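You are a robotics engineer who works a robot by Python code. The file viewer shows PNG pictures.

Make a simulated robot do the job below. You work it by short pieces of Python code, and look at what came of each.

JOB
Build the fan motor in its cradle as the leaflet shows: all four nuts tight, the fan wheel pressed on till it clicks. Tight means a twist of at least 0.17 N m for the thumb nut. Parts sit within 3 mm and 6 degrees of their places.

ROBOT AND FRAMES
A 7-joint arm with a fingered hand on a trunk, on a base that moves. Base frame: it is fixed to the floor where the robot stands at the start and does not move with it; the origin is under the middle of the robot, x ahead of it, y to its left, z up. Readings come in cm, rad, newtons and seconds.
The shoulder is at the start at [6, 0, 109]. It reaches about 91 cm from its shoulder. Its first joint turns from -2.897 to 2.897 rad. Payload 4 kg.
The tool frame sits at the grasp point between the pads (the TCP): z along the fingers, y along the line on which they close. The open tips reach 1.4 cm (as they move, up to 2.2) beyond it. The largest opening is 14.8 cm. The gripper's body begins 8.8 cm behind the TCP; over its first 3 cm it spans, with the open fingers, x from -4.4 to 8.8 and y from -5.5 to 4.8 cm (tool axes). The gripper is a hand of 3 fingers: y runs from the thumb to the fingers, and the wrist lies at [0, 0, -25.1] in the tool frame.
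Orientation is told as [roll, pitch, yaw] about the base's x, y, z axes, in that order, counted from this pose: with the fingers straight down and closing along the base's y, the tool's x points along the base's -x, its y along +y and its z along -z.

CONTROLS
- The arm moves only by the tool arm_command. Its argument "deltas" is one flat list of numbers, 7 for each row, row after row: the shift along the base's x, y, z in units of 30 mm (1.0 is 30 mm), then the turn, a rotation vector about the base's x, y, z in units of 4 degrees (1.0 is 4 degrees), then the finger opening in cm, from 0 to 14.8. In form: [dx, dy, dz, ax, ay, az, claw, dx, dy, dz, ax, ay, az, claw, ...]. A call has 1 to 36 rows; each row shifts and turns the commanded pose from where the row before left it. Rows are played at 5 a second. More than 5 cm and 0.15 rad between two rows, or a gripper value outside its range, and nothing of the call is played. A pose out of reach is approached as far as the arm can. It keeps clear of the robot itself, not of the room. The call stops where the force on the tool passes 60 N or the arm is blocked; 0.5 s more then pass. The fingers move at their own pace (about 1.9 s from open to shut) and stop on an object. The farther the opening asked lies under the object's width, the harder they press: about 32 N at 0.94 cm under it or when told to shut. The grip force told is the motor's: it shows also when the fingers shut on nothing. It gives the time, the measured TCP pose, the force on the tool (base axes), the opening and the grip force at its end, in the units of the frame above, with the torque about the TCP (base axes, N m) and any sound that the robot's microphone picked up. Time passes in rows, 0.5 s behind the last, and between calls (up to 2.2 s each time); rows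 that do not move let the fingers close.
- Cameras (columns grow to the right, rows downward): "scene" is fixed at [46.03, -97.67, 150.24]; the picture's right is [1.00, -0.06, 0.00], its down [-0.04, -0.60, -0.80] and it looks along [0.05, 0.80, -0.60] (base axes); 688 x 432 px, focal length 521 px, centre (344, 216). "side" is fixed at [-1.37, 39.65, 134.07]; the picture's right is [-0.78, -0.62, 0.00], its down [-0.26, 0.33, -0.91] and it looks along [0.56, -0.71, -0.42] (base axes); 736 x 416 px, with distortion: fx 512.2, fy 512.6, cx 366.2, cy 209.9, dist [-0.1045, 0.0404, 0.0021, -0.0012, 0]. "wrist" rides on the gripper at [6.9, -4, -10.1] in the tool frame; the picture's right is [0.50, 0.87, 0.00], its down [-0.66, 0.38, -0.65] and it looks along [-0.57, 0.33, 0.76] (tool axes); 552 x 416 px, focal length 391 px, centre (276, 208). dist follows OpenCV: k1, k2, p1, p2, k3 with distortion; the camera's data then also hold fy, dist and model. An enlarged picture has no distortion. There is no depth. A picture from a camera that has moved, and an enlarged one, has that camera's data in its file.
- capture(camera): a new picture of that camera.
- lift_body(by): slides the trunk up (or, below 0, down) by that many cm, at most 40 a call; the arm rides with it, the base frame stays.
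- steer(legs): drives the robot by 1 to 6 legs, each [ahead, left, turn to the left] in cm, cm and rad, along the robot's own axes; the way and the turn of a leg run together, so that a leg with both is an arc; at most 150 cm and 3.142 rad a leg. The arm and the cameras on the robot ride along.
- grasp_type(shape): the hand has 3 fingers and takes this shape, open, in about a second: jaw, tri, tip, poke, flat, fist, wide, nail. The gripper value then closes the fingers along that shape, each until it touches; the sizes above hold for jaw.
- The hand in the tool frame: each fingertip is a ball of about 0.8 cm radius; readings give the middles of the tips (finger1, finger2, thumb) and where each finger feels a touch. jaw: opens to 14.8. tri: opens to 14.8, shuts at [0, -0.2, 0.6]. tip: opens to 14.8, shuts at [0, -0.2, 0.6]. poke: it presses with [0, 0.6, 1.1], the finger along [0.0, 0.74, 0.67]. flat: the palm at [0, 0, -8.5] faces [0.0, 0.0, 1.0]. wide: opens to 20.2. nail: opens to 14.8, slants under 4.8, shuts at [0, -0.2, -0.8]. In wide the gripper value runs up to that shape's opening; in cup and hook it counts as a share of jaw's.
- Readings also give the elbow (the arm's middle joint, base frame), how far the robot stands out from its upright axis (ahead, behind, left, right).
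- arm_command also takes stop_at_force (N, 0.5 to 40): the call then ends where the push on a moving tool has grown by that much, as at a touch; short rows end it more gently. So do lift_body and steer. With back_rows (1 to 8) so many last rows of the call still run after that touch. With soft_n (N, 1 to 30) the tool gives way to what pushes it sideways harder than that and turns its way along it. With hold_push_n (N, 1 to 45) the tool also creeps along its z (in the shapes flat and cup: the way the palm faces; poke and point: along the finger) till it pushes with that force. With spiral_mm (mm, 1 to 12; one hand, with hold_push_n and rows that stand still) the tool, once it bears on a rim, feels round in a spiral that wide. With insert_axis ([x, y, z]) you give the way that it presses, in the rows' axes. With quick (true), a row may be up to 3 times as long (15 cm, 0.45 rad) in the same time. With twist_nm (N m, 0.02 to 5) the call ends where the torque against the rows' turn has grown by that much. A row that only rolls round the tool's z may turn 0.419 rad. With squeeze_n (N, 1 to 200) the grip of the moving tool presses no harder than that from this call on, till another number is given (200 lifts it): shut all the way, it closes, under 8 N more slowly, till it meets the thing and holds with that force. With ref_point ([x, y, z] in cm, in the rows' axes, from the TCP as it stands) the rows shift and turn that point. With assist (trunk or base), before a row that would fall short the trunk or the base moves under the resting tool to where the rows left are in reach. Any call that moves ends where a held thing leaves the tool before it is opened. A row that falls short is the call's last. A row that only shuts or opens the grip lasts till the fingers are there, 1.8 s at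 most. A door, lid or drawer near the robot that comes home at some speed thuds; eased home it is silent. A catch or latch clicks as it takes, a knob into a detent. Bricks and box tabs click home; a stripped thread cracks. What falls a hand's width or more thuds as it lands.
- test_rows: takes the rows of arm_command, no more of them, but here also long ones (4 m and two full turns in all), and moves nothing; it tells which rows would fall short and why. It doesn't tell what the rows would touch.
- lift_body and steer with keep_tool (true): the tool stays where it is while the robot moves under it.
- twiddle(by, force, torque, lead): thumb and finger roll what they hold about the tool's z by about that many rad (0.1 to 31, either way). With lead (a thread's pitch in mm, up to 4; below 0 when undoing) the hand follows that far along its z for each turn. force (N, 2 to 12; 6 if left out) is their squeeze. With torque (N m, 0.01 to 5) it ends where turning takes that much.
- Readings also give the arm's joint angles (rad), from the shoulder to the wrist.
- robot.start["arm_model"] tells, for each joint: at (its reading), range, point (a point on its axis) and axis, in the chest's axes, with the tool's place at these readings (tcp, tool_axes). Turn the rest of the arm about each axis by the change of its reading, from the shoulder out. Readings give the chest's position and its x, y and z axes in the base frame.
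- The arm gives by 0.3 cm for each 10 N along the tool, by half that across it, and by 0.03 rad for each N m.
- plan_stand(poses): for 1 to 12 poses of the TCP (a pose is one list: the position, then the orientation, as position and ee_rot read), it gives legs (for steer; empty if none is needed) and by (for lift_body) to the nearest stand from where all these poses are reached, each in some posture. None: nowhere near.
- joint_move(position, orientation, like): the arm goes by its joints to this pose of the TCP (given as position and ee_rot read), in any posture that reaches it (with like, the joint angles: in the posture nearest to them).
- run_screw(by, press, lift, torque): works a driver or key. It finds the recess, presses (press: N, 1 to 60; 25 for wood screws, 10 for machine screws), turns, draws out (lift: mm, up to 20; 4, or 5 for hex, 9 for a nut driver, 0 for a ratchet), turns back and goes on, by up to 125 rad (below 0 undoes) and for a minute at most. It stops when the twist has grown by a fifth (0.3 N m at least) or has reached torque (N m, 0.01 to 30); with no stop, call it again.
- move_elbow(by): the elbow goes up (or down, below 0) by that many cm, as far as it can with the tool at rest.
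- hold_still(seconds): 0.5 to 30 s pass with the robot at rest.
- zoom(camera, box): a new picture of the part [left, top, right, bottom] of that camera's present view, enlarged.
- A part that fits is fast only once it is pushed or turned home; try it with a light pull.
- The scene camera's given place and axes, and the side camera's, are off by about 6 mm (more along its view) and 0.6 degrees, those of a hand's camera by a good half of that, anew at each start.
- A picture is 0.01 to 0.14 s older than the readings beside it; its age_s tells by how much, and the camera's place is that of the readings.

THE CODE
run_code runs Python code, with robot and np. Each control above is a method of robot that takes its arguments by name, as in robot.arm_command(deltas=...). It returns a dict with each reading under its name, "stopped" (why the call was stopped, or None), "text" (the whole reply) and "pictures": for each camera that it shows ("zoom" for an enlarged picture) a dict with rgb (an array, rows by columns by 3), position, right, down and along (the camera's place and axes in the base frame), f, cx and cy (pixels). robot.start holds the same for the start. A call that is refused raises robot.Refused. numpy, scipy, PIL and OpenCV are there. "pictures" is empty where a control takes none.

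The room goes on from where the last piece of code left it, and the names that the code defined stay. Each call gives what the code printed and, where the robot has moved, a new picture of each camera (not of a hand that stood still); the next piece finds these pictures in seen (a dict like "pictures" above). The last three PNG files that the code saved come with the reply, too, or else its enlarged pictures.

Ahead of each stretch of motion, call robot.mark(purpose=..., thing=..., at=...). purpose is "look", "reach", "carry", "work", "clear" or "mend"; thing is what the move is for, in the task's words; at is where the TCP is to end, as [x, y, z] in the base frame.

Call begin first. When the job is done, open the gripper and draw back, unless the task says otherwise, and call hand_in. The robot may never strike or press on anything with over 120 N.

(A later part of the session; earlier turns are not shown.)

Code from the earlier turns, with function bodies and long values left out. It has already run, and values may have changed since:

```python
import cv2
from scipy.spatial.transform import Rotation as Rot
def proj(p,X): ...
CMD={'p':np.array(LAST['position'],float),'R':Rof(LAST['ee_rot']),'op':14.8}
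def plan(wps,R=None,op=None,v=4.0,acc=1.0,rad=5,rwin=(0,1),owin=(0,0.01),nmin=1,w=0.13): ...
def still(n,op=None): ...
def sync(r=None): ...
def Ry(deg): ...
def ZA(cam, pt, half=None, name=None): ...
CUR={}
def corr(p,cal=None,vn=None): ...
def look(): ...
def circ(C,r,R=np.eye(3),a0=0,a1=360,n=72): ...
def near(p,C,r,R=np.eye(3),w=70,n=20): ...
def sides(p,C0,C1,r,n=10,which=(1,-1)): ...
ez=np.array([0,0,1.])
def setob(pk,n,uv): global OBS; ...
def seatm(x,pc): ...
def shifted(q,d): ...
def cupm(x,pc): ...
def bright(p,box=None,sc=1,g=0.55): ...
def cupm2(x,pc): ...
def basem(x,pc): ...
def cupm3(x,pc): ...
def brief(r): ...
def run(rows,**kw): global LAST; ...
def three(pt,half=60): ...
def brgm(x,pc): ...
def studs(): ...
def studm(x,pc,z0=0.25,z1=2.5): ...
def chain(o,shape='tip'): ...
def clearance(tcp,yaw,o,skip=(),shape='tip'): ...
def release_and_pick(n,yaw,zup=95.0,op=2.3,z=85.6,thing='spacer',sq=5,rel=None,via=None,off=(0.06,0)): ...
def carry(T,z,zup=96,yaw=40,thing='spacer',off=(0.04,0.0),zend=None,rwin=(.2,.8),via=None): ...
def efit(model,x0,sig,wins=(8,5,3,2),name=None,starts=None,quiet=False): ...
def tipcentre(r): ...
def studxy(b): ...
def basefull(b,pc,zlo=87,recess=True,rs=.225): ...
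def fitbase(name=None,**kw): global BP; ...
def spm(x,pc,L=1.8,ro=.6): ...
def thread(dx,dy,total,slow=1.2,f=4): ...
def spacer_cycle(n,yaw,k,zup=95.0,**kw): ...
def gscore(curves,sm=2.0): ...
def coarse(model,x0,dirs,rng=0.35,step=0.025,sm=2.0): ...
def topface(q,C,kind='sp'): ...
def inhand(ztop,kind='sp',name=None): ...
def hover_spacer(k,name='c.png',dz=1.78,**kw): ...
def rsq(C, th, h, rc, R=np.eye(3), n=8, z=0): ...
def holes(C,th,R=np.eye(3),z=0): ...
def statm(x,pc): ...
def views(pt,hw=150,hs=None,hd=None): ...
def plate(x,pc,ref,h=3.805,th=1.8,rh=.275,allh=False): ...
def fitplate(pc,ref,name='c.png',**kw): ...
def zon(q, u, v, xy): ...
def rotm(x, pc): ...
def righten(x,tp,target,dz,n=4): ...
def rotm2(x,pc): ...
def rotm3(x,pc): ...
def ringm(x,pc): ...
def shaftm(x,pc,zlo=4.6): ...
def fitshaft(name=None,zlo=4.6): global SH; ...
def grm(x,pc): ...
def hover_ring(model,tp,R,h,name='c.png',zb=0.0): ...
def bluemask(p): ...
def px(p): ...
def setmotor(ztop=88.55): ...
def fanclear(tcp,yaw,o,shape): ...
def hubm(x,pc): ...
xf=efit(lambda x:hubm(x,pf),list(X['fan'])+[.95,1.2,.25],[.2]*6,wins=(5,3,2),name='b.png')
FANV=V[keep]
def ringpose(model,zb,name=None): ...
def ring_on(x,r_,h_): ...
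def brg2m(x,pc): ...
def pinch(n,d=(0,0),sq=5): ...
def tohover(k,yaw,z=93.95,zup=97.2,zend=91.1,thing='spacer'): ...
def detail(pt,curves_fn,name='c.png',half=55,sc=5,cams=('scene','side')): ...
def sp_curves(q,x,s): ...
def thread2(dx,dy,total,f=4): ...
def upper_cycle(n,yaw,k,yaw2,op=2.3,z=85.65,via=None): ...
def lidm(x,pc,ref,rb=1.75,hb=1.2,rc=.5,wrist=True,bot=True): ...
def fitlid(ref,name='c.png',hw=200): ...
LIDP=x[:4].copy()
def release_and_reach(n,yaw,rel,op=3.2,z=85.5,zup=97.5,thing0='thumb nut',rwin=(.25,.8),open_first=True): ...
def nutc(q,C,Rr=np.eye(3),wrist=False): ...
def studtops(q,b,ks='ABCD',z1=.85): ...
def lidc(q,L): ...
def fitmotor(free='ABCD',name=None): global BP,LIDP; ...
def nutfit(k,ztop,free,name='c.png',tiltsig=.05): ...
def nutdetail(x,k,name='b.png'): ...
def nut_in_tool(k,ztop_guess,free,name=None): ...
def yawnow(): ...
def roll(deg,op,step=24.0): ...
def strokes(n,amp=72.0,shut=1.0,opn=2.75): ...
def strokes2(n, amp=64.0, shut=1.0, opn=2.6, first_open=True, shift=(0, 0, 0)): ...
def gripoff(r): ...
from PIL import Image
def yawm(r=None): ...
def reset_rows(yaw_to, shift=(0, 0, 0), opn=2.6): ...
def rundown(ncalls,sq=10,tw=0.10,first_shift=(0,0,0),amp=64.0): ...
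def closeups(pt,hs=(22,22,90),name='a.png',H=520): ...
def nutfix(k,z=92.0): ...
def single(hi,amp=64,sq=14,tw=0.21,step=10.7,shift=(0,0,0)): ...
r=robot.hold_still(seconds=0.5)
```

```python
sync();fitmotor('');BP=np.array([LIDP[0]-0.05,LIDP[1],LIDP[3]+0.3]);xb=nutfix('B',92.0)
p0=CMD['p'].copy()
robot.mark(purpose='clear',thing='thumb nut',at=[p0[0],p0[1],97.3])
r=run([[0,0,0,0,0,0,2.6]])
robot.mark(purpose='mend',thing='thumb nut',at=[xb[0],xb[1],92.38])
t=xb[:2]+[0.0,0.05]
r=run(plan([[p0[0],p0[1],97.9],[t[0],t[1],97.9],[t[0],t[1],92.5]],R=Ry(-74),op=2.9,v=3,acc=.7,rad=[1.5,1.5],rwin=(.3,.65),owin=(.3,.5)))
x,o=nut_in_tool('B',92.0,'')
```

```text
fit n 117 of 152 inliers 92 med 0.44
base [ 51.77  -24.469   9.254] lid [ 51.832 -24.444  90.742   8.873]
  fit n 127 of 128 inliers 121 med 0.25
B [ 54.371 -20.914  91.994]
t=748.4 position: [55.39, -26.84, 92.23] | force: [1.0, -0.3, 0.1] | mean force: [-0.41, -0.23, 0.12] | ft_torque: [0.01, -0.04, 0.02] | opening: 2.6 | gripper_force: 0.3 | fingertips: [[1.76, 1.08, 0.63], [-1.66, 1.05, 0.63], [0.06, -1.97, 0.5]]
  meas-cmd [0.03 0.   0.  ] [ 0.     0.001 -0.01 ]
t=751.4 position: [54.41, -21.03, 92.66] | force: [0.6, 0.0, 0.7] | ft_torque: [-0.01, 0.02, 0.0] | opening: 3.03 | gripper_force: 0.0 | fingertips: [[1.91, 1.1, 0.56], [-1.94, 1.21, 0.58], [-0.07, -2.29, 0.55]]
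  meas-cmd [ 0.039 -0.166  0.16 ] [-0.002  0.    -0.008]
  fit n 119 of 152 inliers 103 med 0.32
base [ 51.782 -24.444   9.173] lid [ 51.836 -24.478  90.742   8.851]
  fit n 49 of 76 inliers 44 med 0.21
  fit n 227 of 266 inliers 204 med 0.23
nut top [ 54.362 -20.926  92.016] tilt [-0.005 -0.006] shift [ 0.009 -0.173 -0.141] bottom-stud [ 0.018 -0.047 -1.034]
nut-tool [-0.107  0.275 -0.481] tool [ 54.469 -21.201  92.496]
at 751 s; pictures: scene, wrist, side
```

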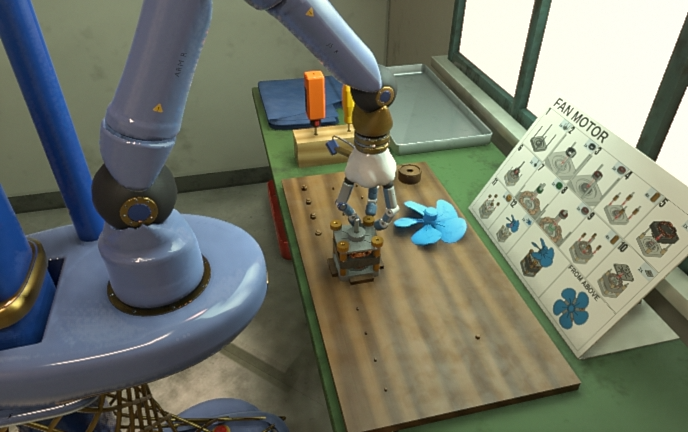

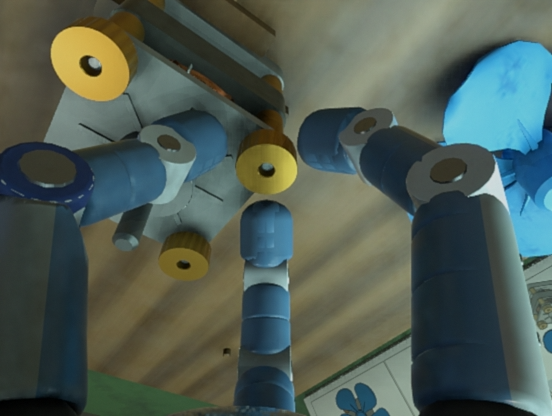

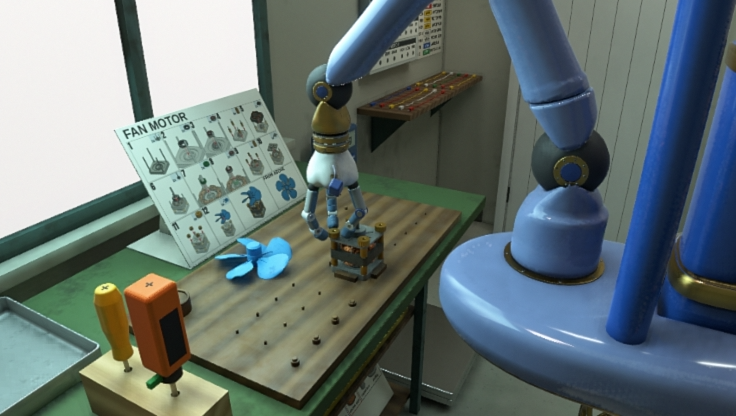

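```python
r=run([[-0.08/3,0.23/3,-0.24/3,0,0,0,2.6],[0,0,0,0,0,0,0.0]],squeeze_n=13);d=gripoff(r)
rad=np.linalg.norm(np.array(r['fingertips'])[:,:2],axis=1);print(rad)
if rad.min()>1.42 and np.linalg.norm(d)<0.15 and 92.2<r['position'][2]<92.52:
    r=run(roll(-48,0.0,4.01),squeeze_n=14,twist_nm=0.22)
    print(r['stopped'],yawm());d=gripoff(r)
    r=robot.hold_still(seconds=0.5);LAST=r;print(r['t'],r['position'],r['ft_torque'],r.get('mean force'),r['fingertips'],[s for s in r['text'].split('\n') if 'heard' in s or 'stopped' in s])
```

```text
t=752.9 position: [54.46, -20.77, 92.49] | force: [-0.2, 1.8, -0.8] | ft_torque: [0.04, 0.01, -0.03] | opening: 1.78 | gripper_force: 9.5 | fingertips: [[1.49, 0.79, 0.62], [-1.52, 0.82, 0.52], [0.0, -1.63, 0.49]] | touch: [[0.92, 0.38, 0.69], [-1.04, 0.67, 0.58], [-0.14, -1.05, 0.42]]
  meas-cmd [ 0.169 -0.136  0.23 ] [-0.002 -0.002 -0.008]
nut-TCP by tips [ 0.057 -0.008] force [-0.2, 1.8, -0.8] tq [0.04, 0.01, -0.03]
[1.686 1.727 1.63 ]
t=755.9 position: [54.45, -20.7, 92.38] | force: [1.4, 2.3, 0.2] | ft_torque: [-0.02, -0.01, 0.25] | opening: 1.78 | gripper_force: 13.8 | fingertips: [[1.32, 0.43, 0.5], [-1.33, 1.18, 0.61], [-0.03, -1.53, 0.47]] | touch: [[0.8, 0.32, 0.53], [-1.02, 0.82, 0.59], [-0.09, -1.0, 0.54]] | stopped in row 10: the torque grew by the amount asked; the commanded pose is now the measured one
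  meas-cmd [ 0.159 -0.066  0.12 ] [-0.004 -0.004  0.22 ]
stopped in row 10: the torque grew by the amount asked; the commanded pose is now the measured one -109.37764309047415
nut-TCP by tips [-0.03  -0.223] force [1.4, 2.3, 0.2] tq [-0.02, -0.01, 0.25]
756.4 [54.44, -20.68, 92.37] [0.02, -0.01, 0.23] [1.35, 1.49, 1.15] [[1.32, 0.43, 0.5], [-1.33, 1.18, 0.61], [-0.03, -1.53, 0.47]] []
at 756 s; pictures: scene, wrist, side
```

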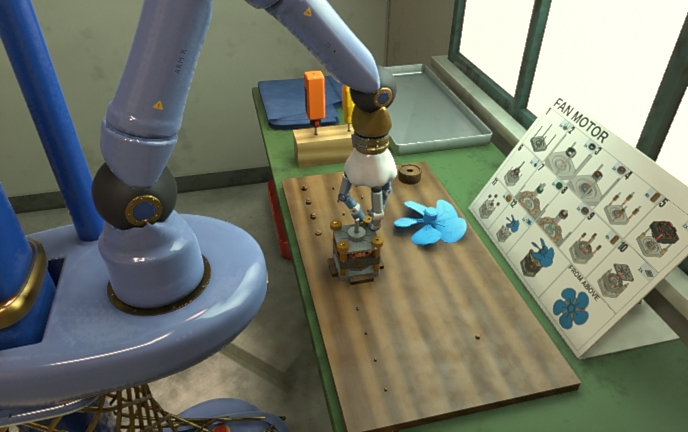

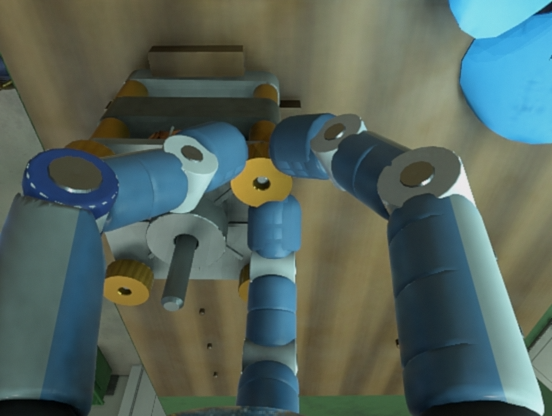

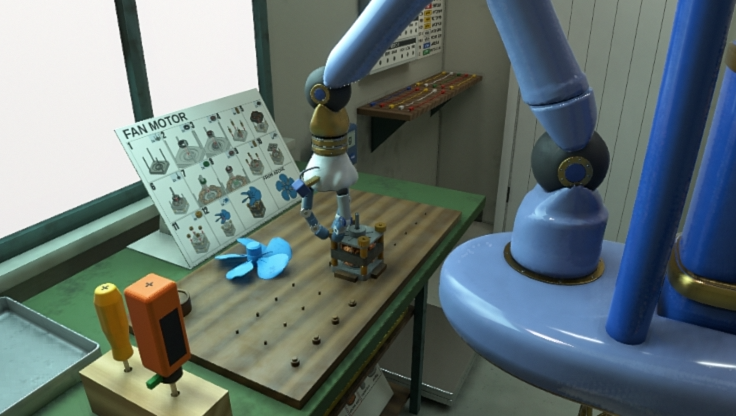

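```python
print(xf, np.array(FANV).shape)
ims=[]
for cam,h in (('scene',40),('side',40)):
    q=ZA(cam,[67.99,-13.32,86],h);a=q['rgb'];Image.fromarray(a).resize((a.shape[1]*2,a.shape[0]*2),Image.LANCZOS).save(cam+'_f.png')
```

```text
[ 67.989 -13.321  87.946   1.102   1.395   0.31 ] (59859, 3)
at 756 s; pictures: scene_f.png, side_f.png
```

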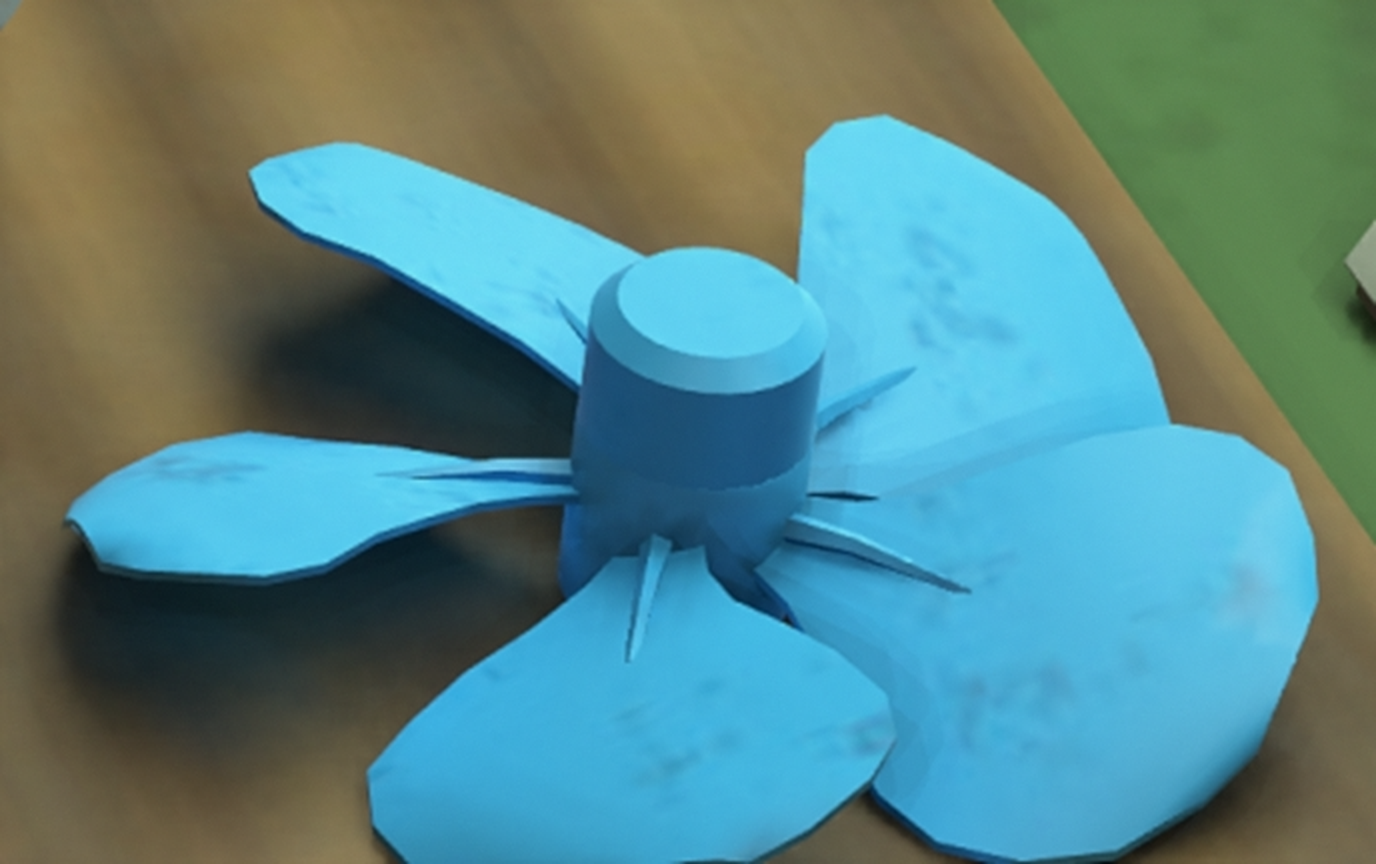

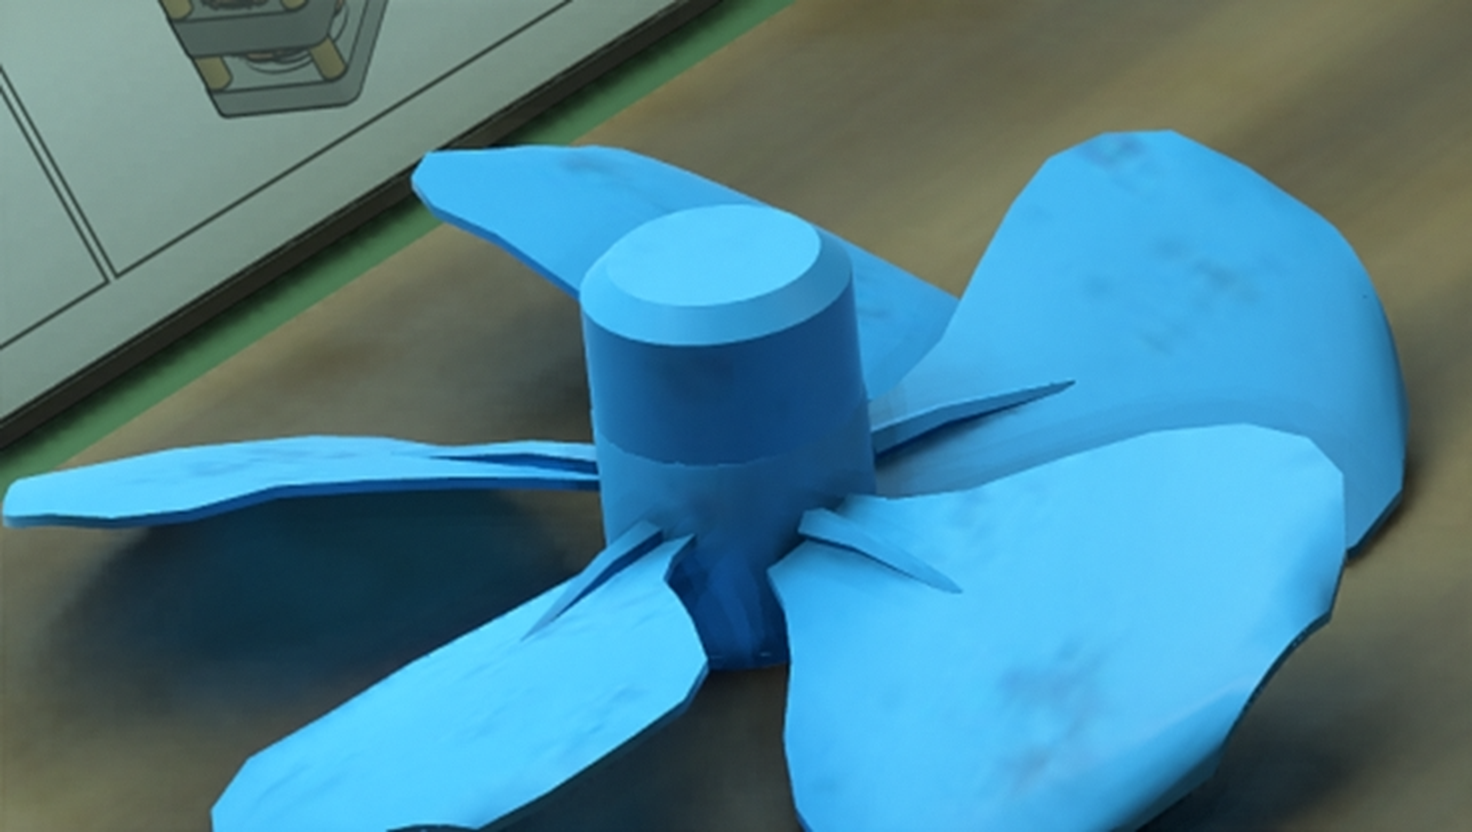

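```python
from scipy.spatial import cKDTree
FV=np.array(FANV);rr=np.hypot(FV[:,0]-xf[0],FV[:,1]-xf[1]);FT2=cKDTree(FV[rr>1.9])
for a,b in ((1.9,2.3),(2.3,2.8),(2.8,3.4),(3.4,4.2),(4.2,5.5),(5.5,8)): print(a,b,FV[(rr>a)&(rr<b),2].max())
def fc(tcp,yaw,o):
    ch=chain(o,'tip');d=9
    for a in np.radians(yaw+np.array([30,150,270])):
        pts=np.stack([tcp[0]+ch[:,0]*np.cos(a),tcp[1]+ch[:,0]*np.sin(a),tcp[2]-ch[:,1]],1);d=min(d,FT2.query(pts)[0].min()-.95)
    return round(d,2)
for z in (87.5,87.7,87.9):
    print(z,[(y,fc([xf[0],xf[1],z],y,3.9),fc([xf[0],xf[1],z],y,2.6)) for y in range(-90,-35,8)])
pc=[corr(ZA(c,[xf[0],xf[1],87],None)) for c in('scene','side')]
for q in pc:q['_c']={}
xf2=efit(lambda x:hubm(x,pc),xf,[.1,.1,.1,.05,.05,.05],wins=(4,3,2));print(xf2)
```

```text
1.9 2.3 87.10000000000012
2.3 2.8 86.80000000000011
2.8 3.4 86.6500000000001
3.4 4.2 86.6500000000001
4.2 5.5 86.80000000000011
5.5 8 86.80000000000011
87.5 [(-90, np.float64(-0.43), np.float64(-0.62)), (-82, np.float64(-0.56), np.float64(-0.7)), (-74, np.float64(-0.68), np.float64(-0.64)), (-66, np.float64(-0.47), np.float64(-0.58)), (-58, np.float64(-0.6), np.float64(-0.67)), (-50, np.float64(-0.83), np.float64(-0.61)), (-42, np.float64(-0.61), np.float64(-0.51))]
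87.7 [(-90, np.float64(-0.3), np.float64(-0.62)), (-82, np.float64(-0.41), np.float64(-0.8)), (-74, np.float64(-0.49), np.float64(-0.64)), (-66, np.float64(-0.3), np.float64(-0.55)), (-58, np.float64(-0.44), np.float64(-0.76)), (-50, np.float64(-0.64), np.float64(-0.68)), (-42, np.float64(-0.5), np.float64(-0.43))]
87.9 [(-90, np.float64(-0.15), np.float64(-0.56)), (-82, np.float64(-0.24), np.float64(-0.7)), (-74, np.float64(-0.29), np.float64(-0.58)), (-66, np.float64(-0.14), np.float64(-0.51)), (-58, np.float64(-0.28), np.float64(-0.67)), (-50, np.float64(-0.45), np.float64(-0.61)), (-42, np.float64(-0.35), np.float64(-0.4))]
  fit n 127 of 132 inliers 122 med 0.23
[ 67.987 -13.326  87.95    1.104   1.395   0.311]
at 756 s; pictures: 1010_zoom.png, 1011_zoom.png
```

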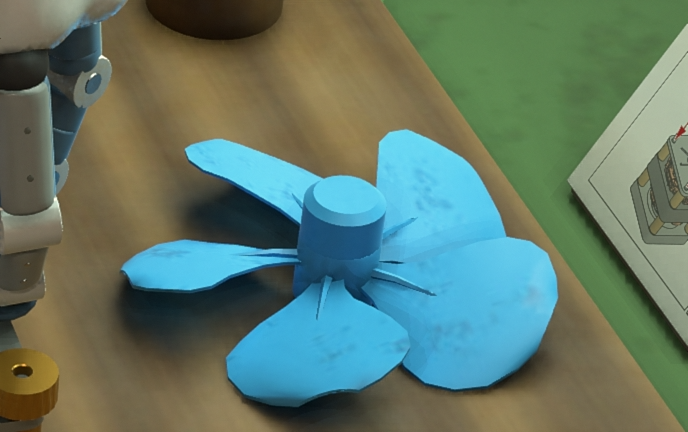

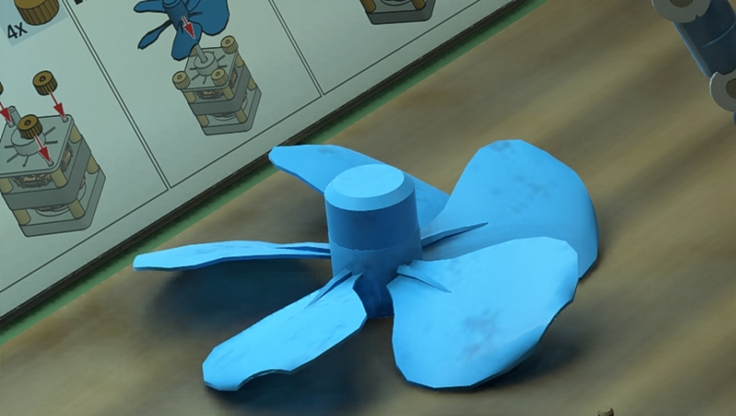

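```python
def bluemask(q):
    a=q['rgb'].astype(int);return (a[...,2]>a[...,0]+45)&(a[...,2]>a[...,1]+8)&(a[...,2]>70)
qs=pc;ms=[cv2.dilate(bluemask(q).astype('uint8'),np.ones((2,2),'uint8'))>0 for q in qs]
g=np.arange(-8,8.01,.08);zz=np.arange(83.8,88.1,.08)
G=np.stack(np.meshgrid(g,g,zz,indexing='ij'),-1).reshape(-1,3);G=G[np.hypot(G[:,0],G[:,1])<8]
for k in range(5):
    c,s=np.cos(k*2*np.pi/5),np.sin(k*2*np.pi/5)
    for q,m in zip(qs,ms):
        P=np.c_[xf2[0]+c*G[:,0]-s*G[:,1],xf2[1]+s*G[:,0]+c*G[:,1],G[:,2]]
        uv=np.round(proj(q,P)-.5).astype(int);ok=(uv[:,0]>=0)&(uv[:,0]<m.shape[1])&(uv[:,1]>=0)&(uv[:,1]<m.shape[0])
        keep=np.ones(len(G),bool);keep[ok]=m[uv[ok,1],uv[ok,0]];G=G[keep]
rr=np.hypot(G[:,0],G[:,1]);print(len(G))
for a,b in ((1.6,1.9),(1.9,2.3),(2.3,2.8),(2.8,3.4),(3.4,4.2),(4.2,5.5),(5.5,8)): s=(rr>a)&(rr<b);print(a,b,G[s,2].min().round(2),G[s,2].max().round(2))
print('rmax',rr.max())
FG=G.copy();FT2=cKDTree((G+[xf2[0],xf2[1],0])[rr>1.75])
for z in (87.4,87.6,87.8):
    print(z,[(y,float(fc([xf[0],xf[1],z],y,3.9)),float(fc([xf[0],xf[1],z],y,2.6))) for y in range(-90,-35,8)])
```

```text
225539
1.6 1.9 83.8 87.56
1.9 2.3 84.2 86.52
2.3 2.8 84.2 86.44
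2.8 3.4 83.96 86.52
3.4 4.2 83.8 86.52
4.2 5.5 83.8 86.76
5.5 8 83.8 86.76
rmax 7.549728471938575
87.4 [(-90, -0.48, -0.55), (-82, -0.65, -0.56), (-74, -0.54, -0.67), (-66, -0.48, -0.57), (-58, -0.63, -0.6), (-50, -0.56, -0.59), (-42, -0.48, -0.54)]
87.6 [(-90, -0.31, -0.58), (-82, -0.46, -0.62), (-74, -0.39, -0.54), (-66, -0.3, -0.55), (-58, -0.45, -0.6), (-50, -0.4, -0.56), (-42, -0.3, -0.56)]
87.8 [(-90, -0.13, -0.57), (-82, -0.26, -0.69), (-74, -0.21, -0.67), (-66, -0.12, -0.55), (-58, -0.25, -0.68), (-50, -0.22, -0.66), (-42, -0.12, -0.57)]
at 756 s; pictures: none, as the robot has not moved
```

```python
sync();p0=CMD['p'].copy()
robot.mark(purpose='clear',thing='thumb nut',at=[p0[0],p0[1],95.5])
r=run([[0,0,0,0,0,0,2.7]])
robot.mark(purpose='reach',thing='fan wheel',at=[xf2[0],xf2[1],87.8])
t=xf2[:2]+[0.0,0.1]
r=run(plan([[p0[0],p0[1],96.3],[t[0],t[1],94.5],[t[0],t[1],87.95]],R=Ry(-66),op=3.9,v=3.2,acc=.75,rad=[1.8,3.5],rwin=(.3,.75),owin=(.25,.45)))
tp,R=look();print('tool-part',tp-xf2[:3])
closeups(xf2[:3]-[0,0,.8],(22,22,110))
```

```text
t=757.7 position: [54.41, -20.74, 92.35] | force: [0.4, -0.1, 0.4] | mean force: [0.57, 0.42, 0.6] | ft_torque: [-0.02, -0.04, -0.01] | opening: 2.56 | gripper_force: 0.1 | fingertips: [[1.79, 0.99, 0.59], [-1.74, 1.11, 0.65], [-0.02, -2.07, 0.64]]
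  meas-cmd [-0.03 -0.06 -0.02] [-0.001  0.001 -0.012]
t=761.9 position: [68.0, -13.36, 87.96] | force: [-0.3, -0.1, 0.8] | ft_torque: [-0.01, 0.01, -0.01] | opening: 3.82 | gripper_force: 0.1 | fingertips: [[2.38, 1.49, 0.56], [-2.38, 1.45, 0.57], [0.0, -2.76, 0.58]]
  meas-cmd [ 0.013 -0.134  0.01 ] [ 0.    -0.001 -0.01 ]
tool-part [-0.023 -0.054  0.068]
at 762 s; pictures: scene, wrist, side, a.png
```

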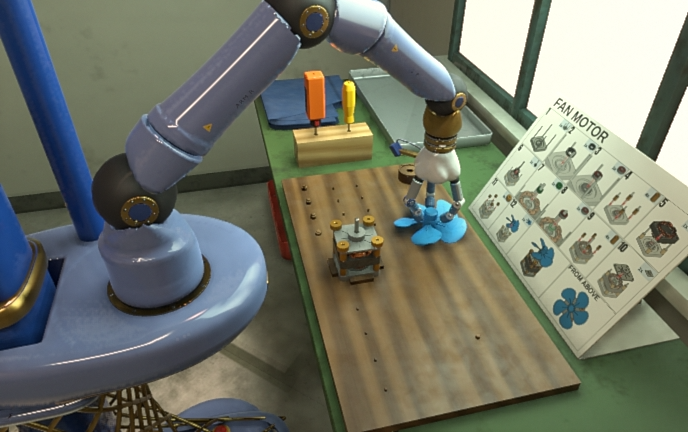

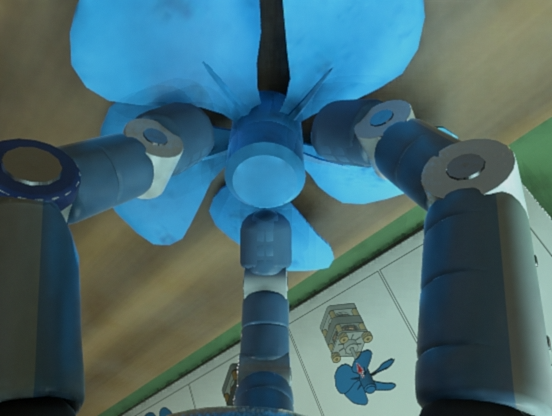

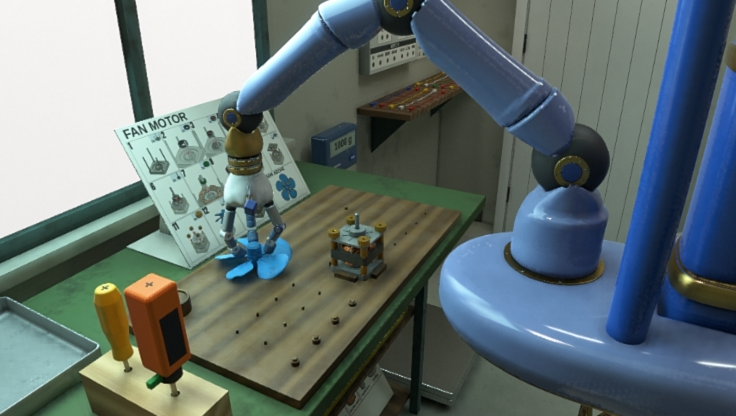

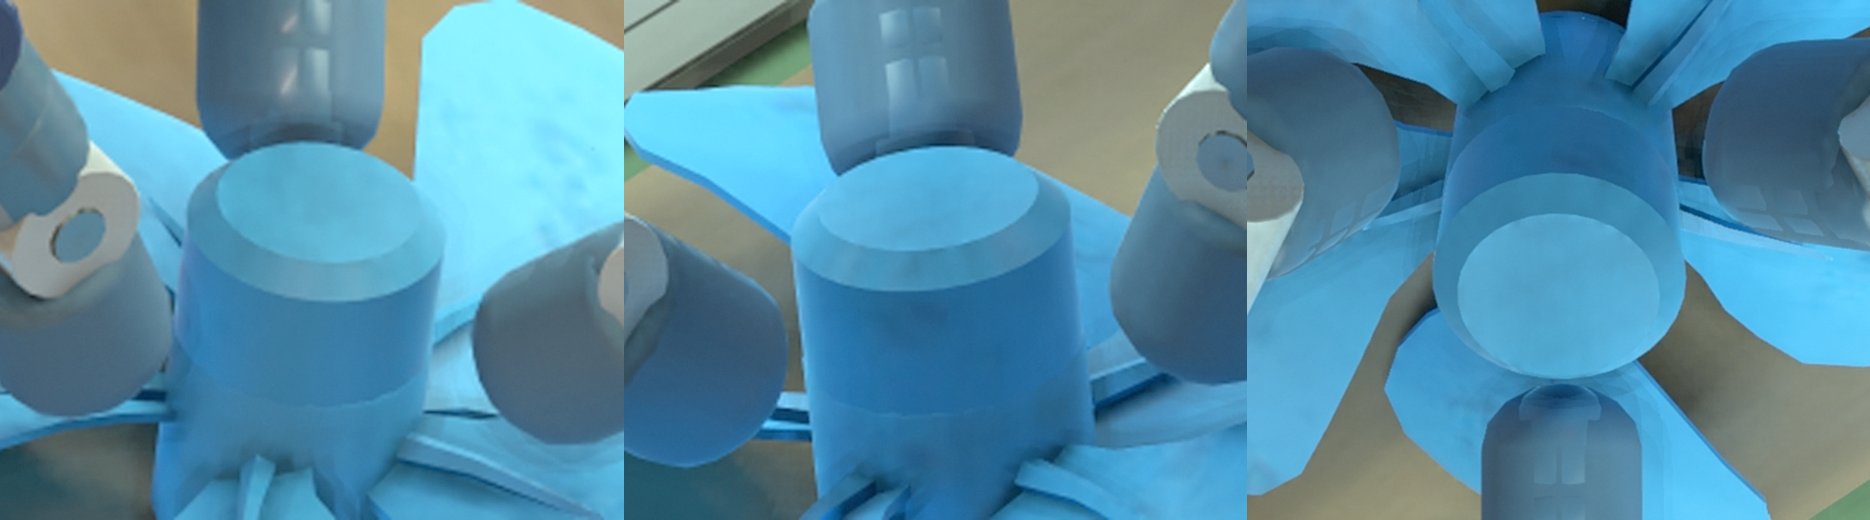

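```python
r=run([[0.0,0.08/3,-0.2/3,0,0,0,3.9]]+still(3,0.0),squeeze_n=12);d=gripoff(r)
tp,R=look()
pc=[corr(ZA(c,[xf[0],xf[1],87],None)) for c in('scene','side')]
for q in pc:q['_c']={}
xf3=efit(lambda x:hubm(np.r_[x,xf2[3:]],pc),xf2[:3],[.1,.1,.1],wins=(4,3,2));print(xf3,tp)
REF=dict(tp=tp.copy(),R=R.copy(),w=corr(CUR['wrist']),pc=pc,hub=xf3.copy())
gzf=tp[2]-xf3[2];print(gzf)
fitmotor('');SH=np.array([LIDP[0],LIDP[1],94.93,0,0]);fitshaft('a.png',zlo=2.7)
```

```text
t=763.6 position: [67.86, -13.27, 87.75] | force: [-1.1, -0.8, 0.8] | mean force: [0.03, 0.28, -0.07] | ft_torque: [-0.03, 0.01, 0.03] | opening: 2.3 | gripper_force: 8.7 | fingertips: [[1.65, 0.9, 0.6], [-1.64, 1.02, 0.57], [0.07, -1.83, 0.46]] | touch: [[1.11, 0.6, 0.61], [-1.29, 0.71, 0.57], [0.02, -1.38, 0.66]]
  meas-cmd [-0.127 -0.124  0.   ] [ 0.    -0.001 -0.01 ]
nut-TCP by tips [ 0.056 -0.006] force [-1.1, -0.8, 0.8] tq [-0.03, 0.01, 0.03]
  fit n 112 of 132 inliers 103 med 0.25
[ 67.943 -13.317  88.007] [ 67.95  -13.259  87.719]
-0.28865353428578544
  fit n 126 of 152 inliers 108 med 0.31
base [ 51.782 -24.444   9.173] lid [ 51.847 -24.472  90.742   8.717]
  fit n 139 of 140 inliers 134 med 0.26
shaft [ 51.862 -24.499  94.922   0.015   0.005]
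at 764 s; pictures: scene, wrist, side, a.png
```

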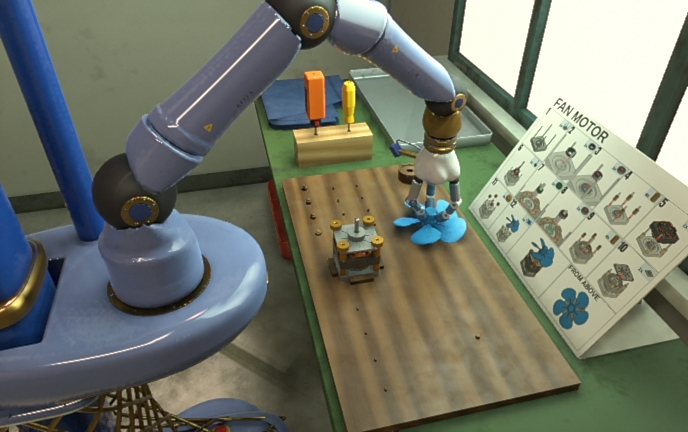

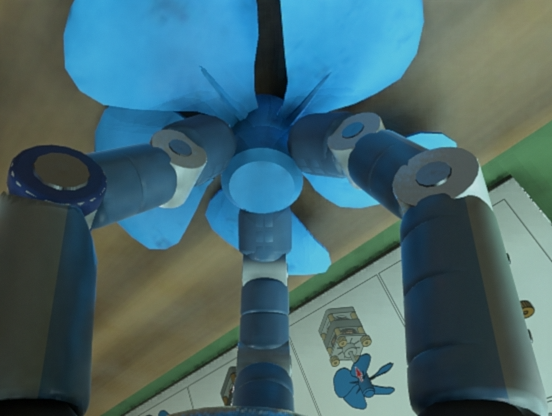

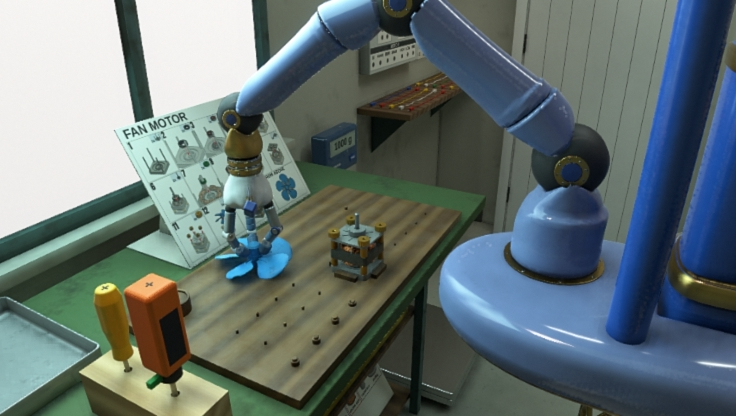

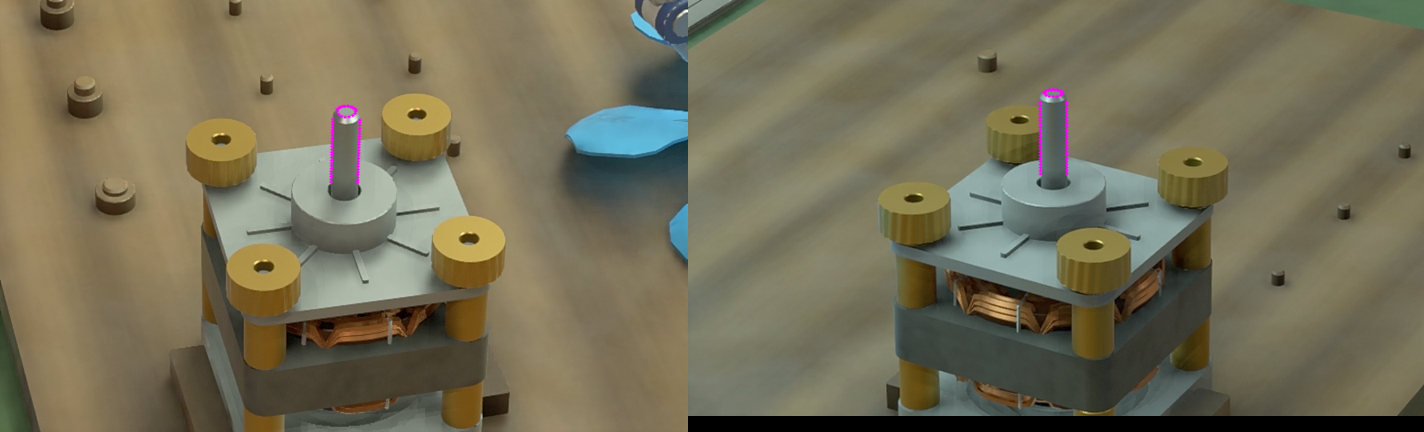

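```python
robot.mark(purpose='carry',thing='fan wheel',at=[SH[0],SH[1],97.0])
p0=CMD['p'].copy();t=SH[:2]+[0.0,0.18]
r=run(plan([[p0[0],p0[1],100.6],[t[0],t[1],100.6],[t[0],t[1],99.45]],v=3.0,acc=.55,rad=[5,1.0]),squeeze_n=12)
def hubc(q,T,Rr,wrist=False):
    n=Rr[:,2];T=np.array(T)
    o=[(q,circ(T,1.104,Rr,n=30)),near(q,T-.311*n,1.395,Rr,80 if not wrist else 45,18)]
    if not wrist: o+=sides(q,T-.4*n,T-1.6*n,1.395,8)
    return o
def hubfit(T0,name='b.png',tilt=(0,0)):
    pc=[corr(ZA(c,np.array(T0)-[0,0,2.5],None)) for c in('scene','side')]
    for q in pc:q['_c']={}
    def m(x):
        Rr=Rot.from_rotvec([x[3],x[4],0]).as_matrix();return sum([hubc(q,x[:3],Rr) for q in pc],[])
    x=efit(m,np.r_[T0,tilt],[.2,.2,.2,.03,.03],wins=(7,5,3,2),name=name,starts=[[0,0,0],[.15,0,0],[-.15,0,0],[0,.15,0],[0,-.15,0],[0,0,.15],[0,0,-.15]])
    print('hub',x);return x,pc
tp,R=look();xh,pc=hubfit(tp+[0,-.1,.27])
```

```text
t=767.1 position: [51.73, -24.32, 99.5] | force: [0.9, 0.1, -0.6] | ft_torque: [-0.04, -0.01, 0.01] | opening: 2.33 | gripper_force: 12.1 | fingertips: [[1.65, 0.9, 0.6], [-1.79, 0.89, 0.57], [0.07, -1.83, 0.46]] | touch: [[1.04, 0.64, 0.63], [-1.22, 0.71, 0.55], [0.03, -1.43, 0.47]]
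  meas-cmd [-0.132 -0.001  0.05 ] [ 0.    -0.001 -0.01 ]
  fit n 99 of 128 inliers 86 med 0.24
hub [ 51.7   -24.471  99.766   0.007  -0.006]
at 767 s; pictures: scene, wrist, side, b.png
```

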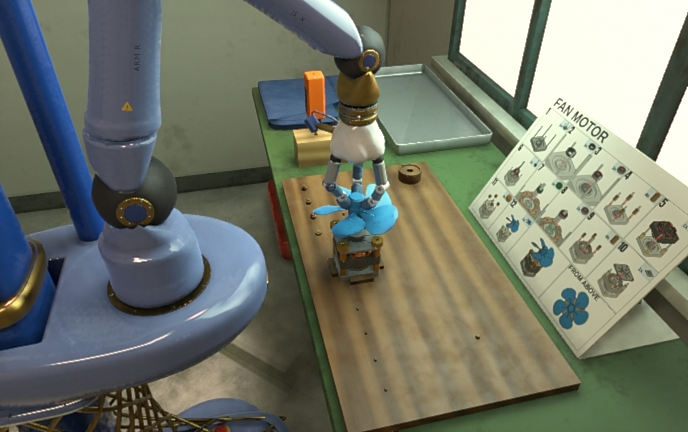

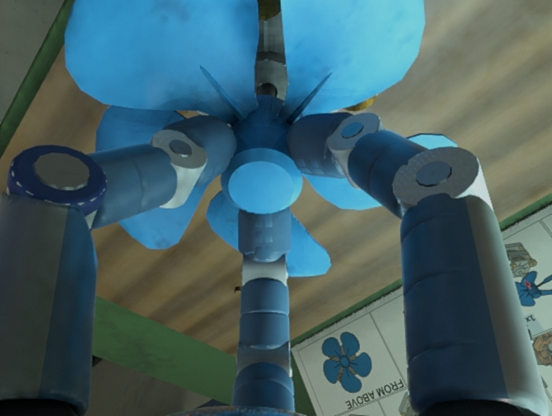

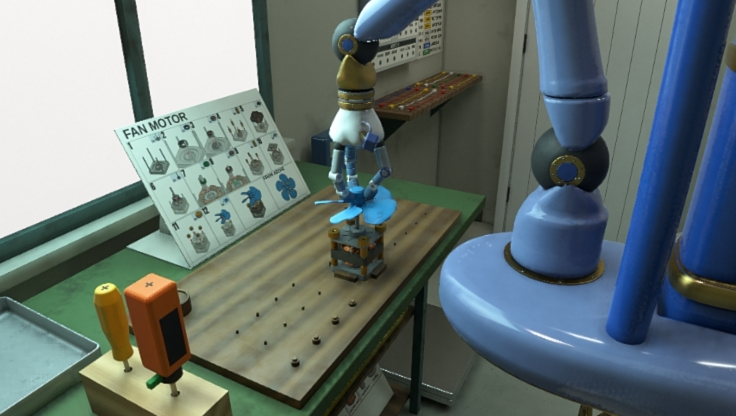

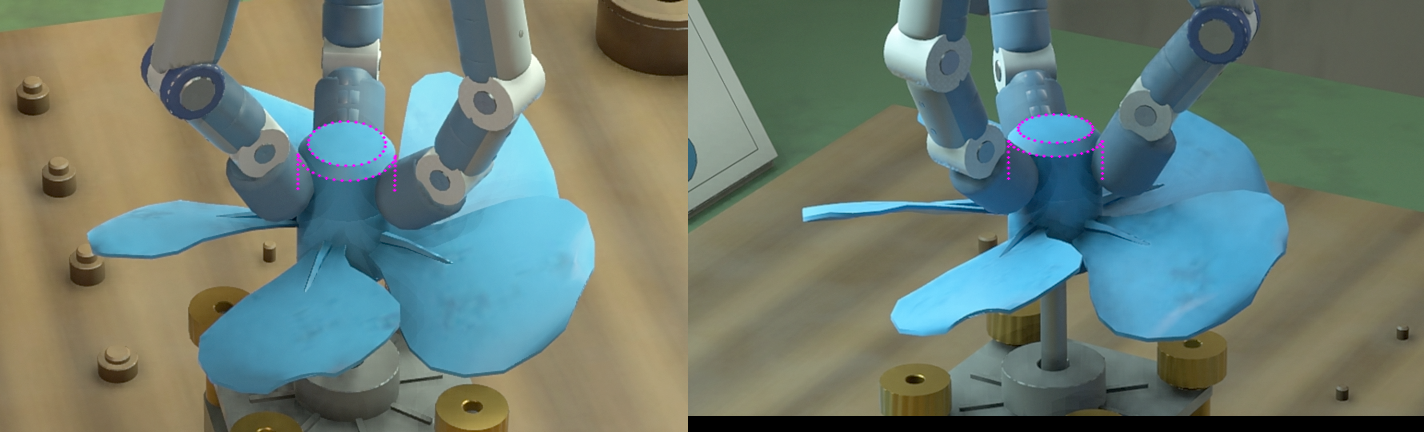

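```python
r=run([[0.07/3,-0.02/3,-0.2/3,0,0,0,0.0]]*2)
tp,R=look();xh,pc=hubfit(xh[:3]+[.13,-.04,-.4])
n=Rot.from_rotvec([xh[3],xh[4],0]).as_matrix()[:,2];print('bottom-shaft',xh[:3]-4.19*n-SH[:3],'untilted',xh[:3]-4.19*ez-SH[:3])
def fm(q):
    Rr=np.eye(3);T=xh[:3]
    return hubc(q,T,Rr)+sides(q,T-1.6*ez,T-4.1*ez,1.395,12)+[near(q,T-4.19*ez,1.395,Rr,85,20)]+shaftm(SH,[q],2.7)
detail(xh[:3]-[0,0,3.4],fm,'c.png',half=135,sc=3)
q=corr(ZA('wrist',SH[:3]+[0,0,1.2],70));Image.fromarray(np.clip((q['rgb']/255.)**.6*280,0,255).astype('uint8')).resize((1104,832),Image.LANCZOS).save('d.png')
```

```text
t=768.0 position: [51.95, -24.32, 98.97] | force: [-1.8, -0.6, -0.2] | ft_torque: [-0.02, 0.02, -0.02] | opening: 2.33 | gripper_force: 12.2 | fingertips: [[1.65, 0.9, 0.6], [-1.79, 0.89, 0.57], [0.07, -1.83, 0.46]] | touch: [[1.12, 0.62, 0.64], [-1.21, 0.74, 0.56], [-0.06, -1.36, 0.47]]
  meas-cmd [-0.052  0.039 -0.08 ] [ 0.    -0.001 -0.01 ]
  fit n 100 of 128 inliers 87 med 0.24
hub [ 51.861 -24.573  99.291   0.006  -0.005]
bottom-shaft [ 0.022 -0.05   0.179] untilted [-0.001 -0.075  0.179]
at 768 s; pictures: scene, wrist, side, b.png, c.png, d.png
```

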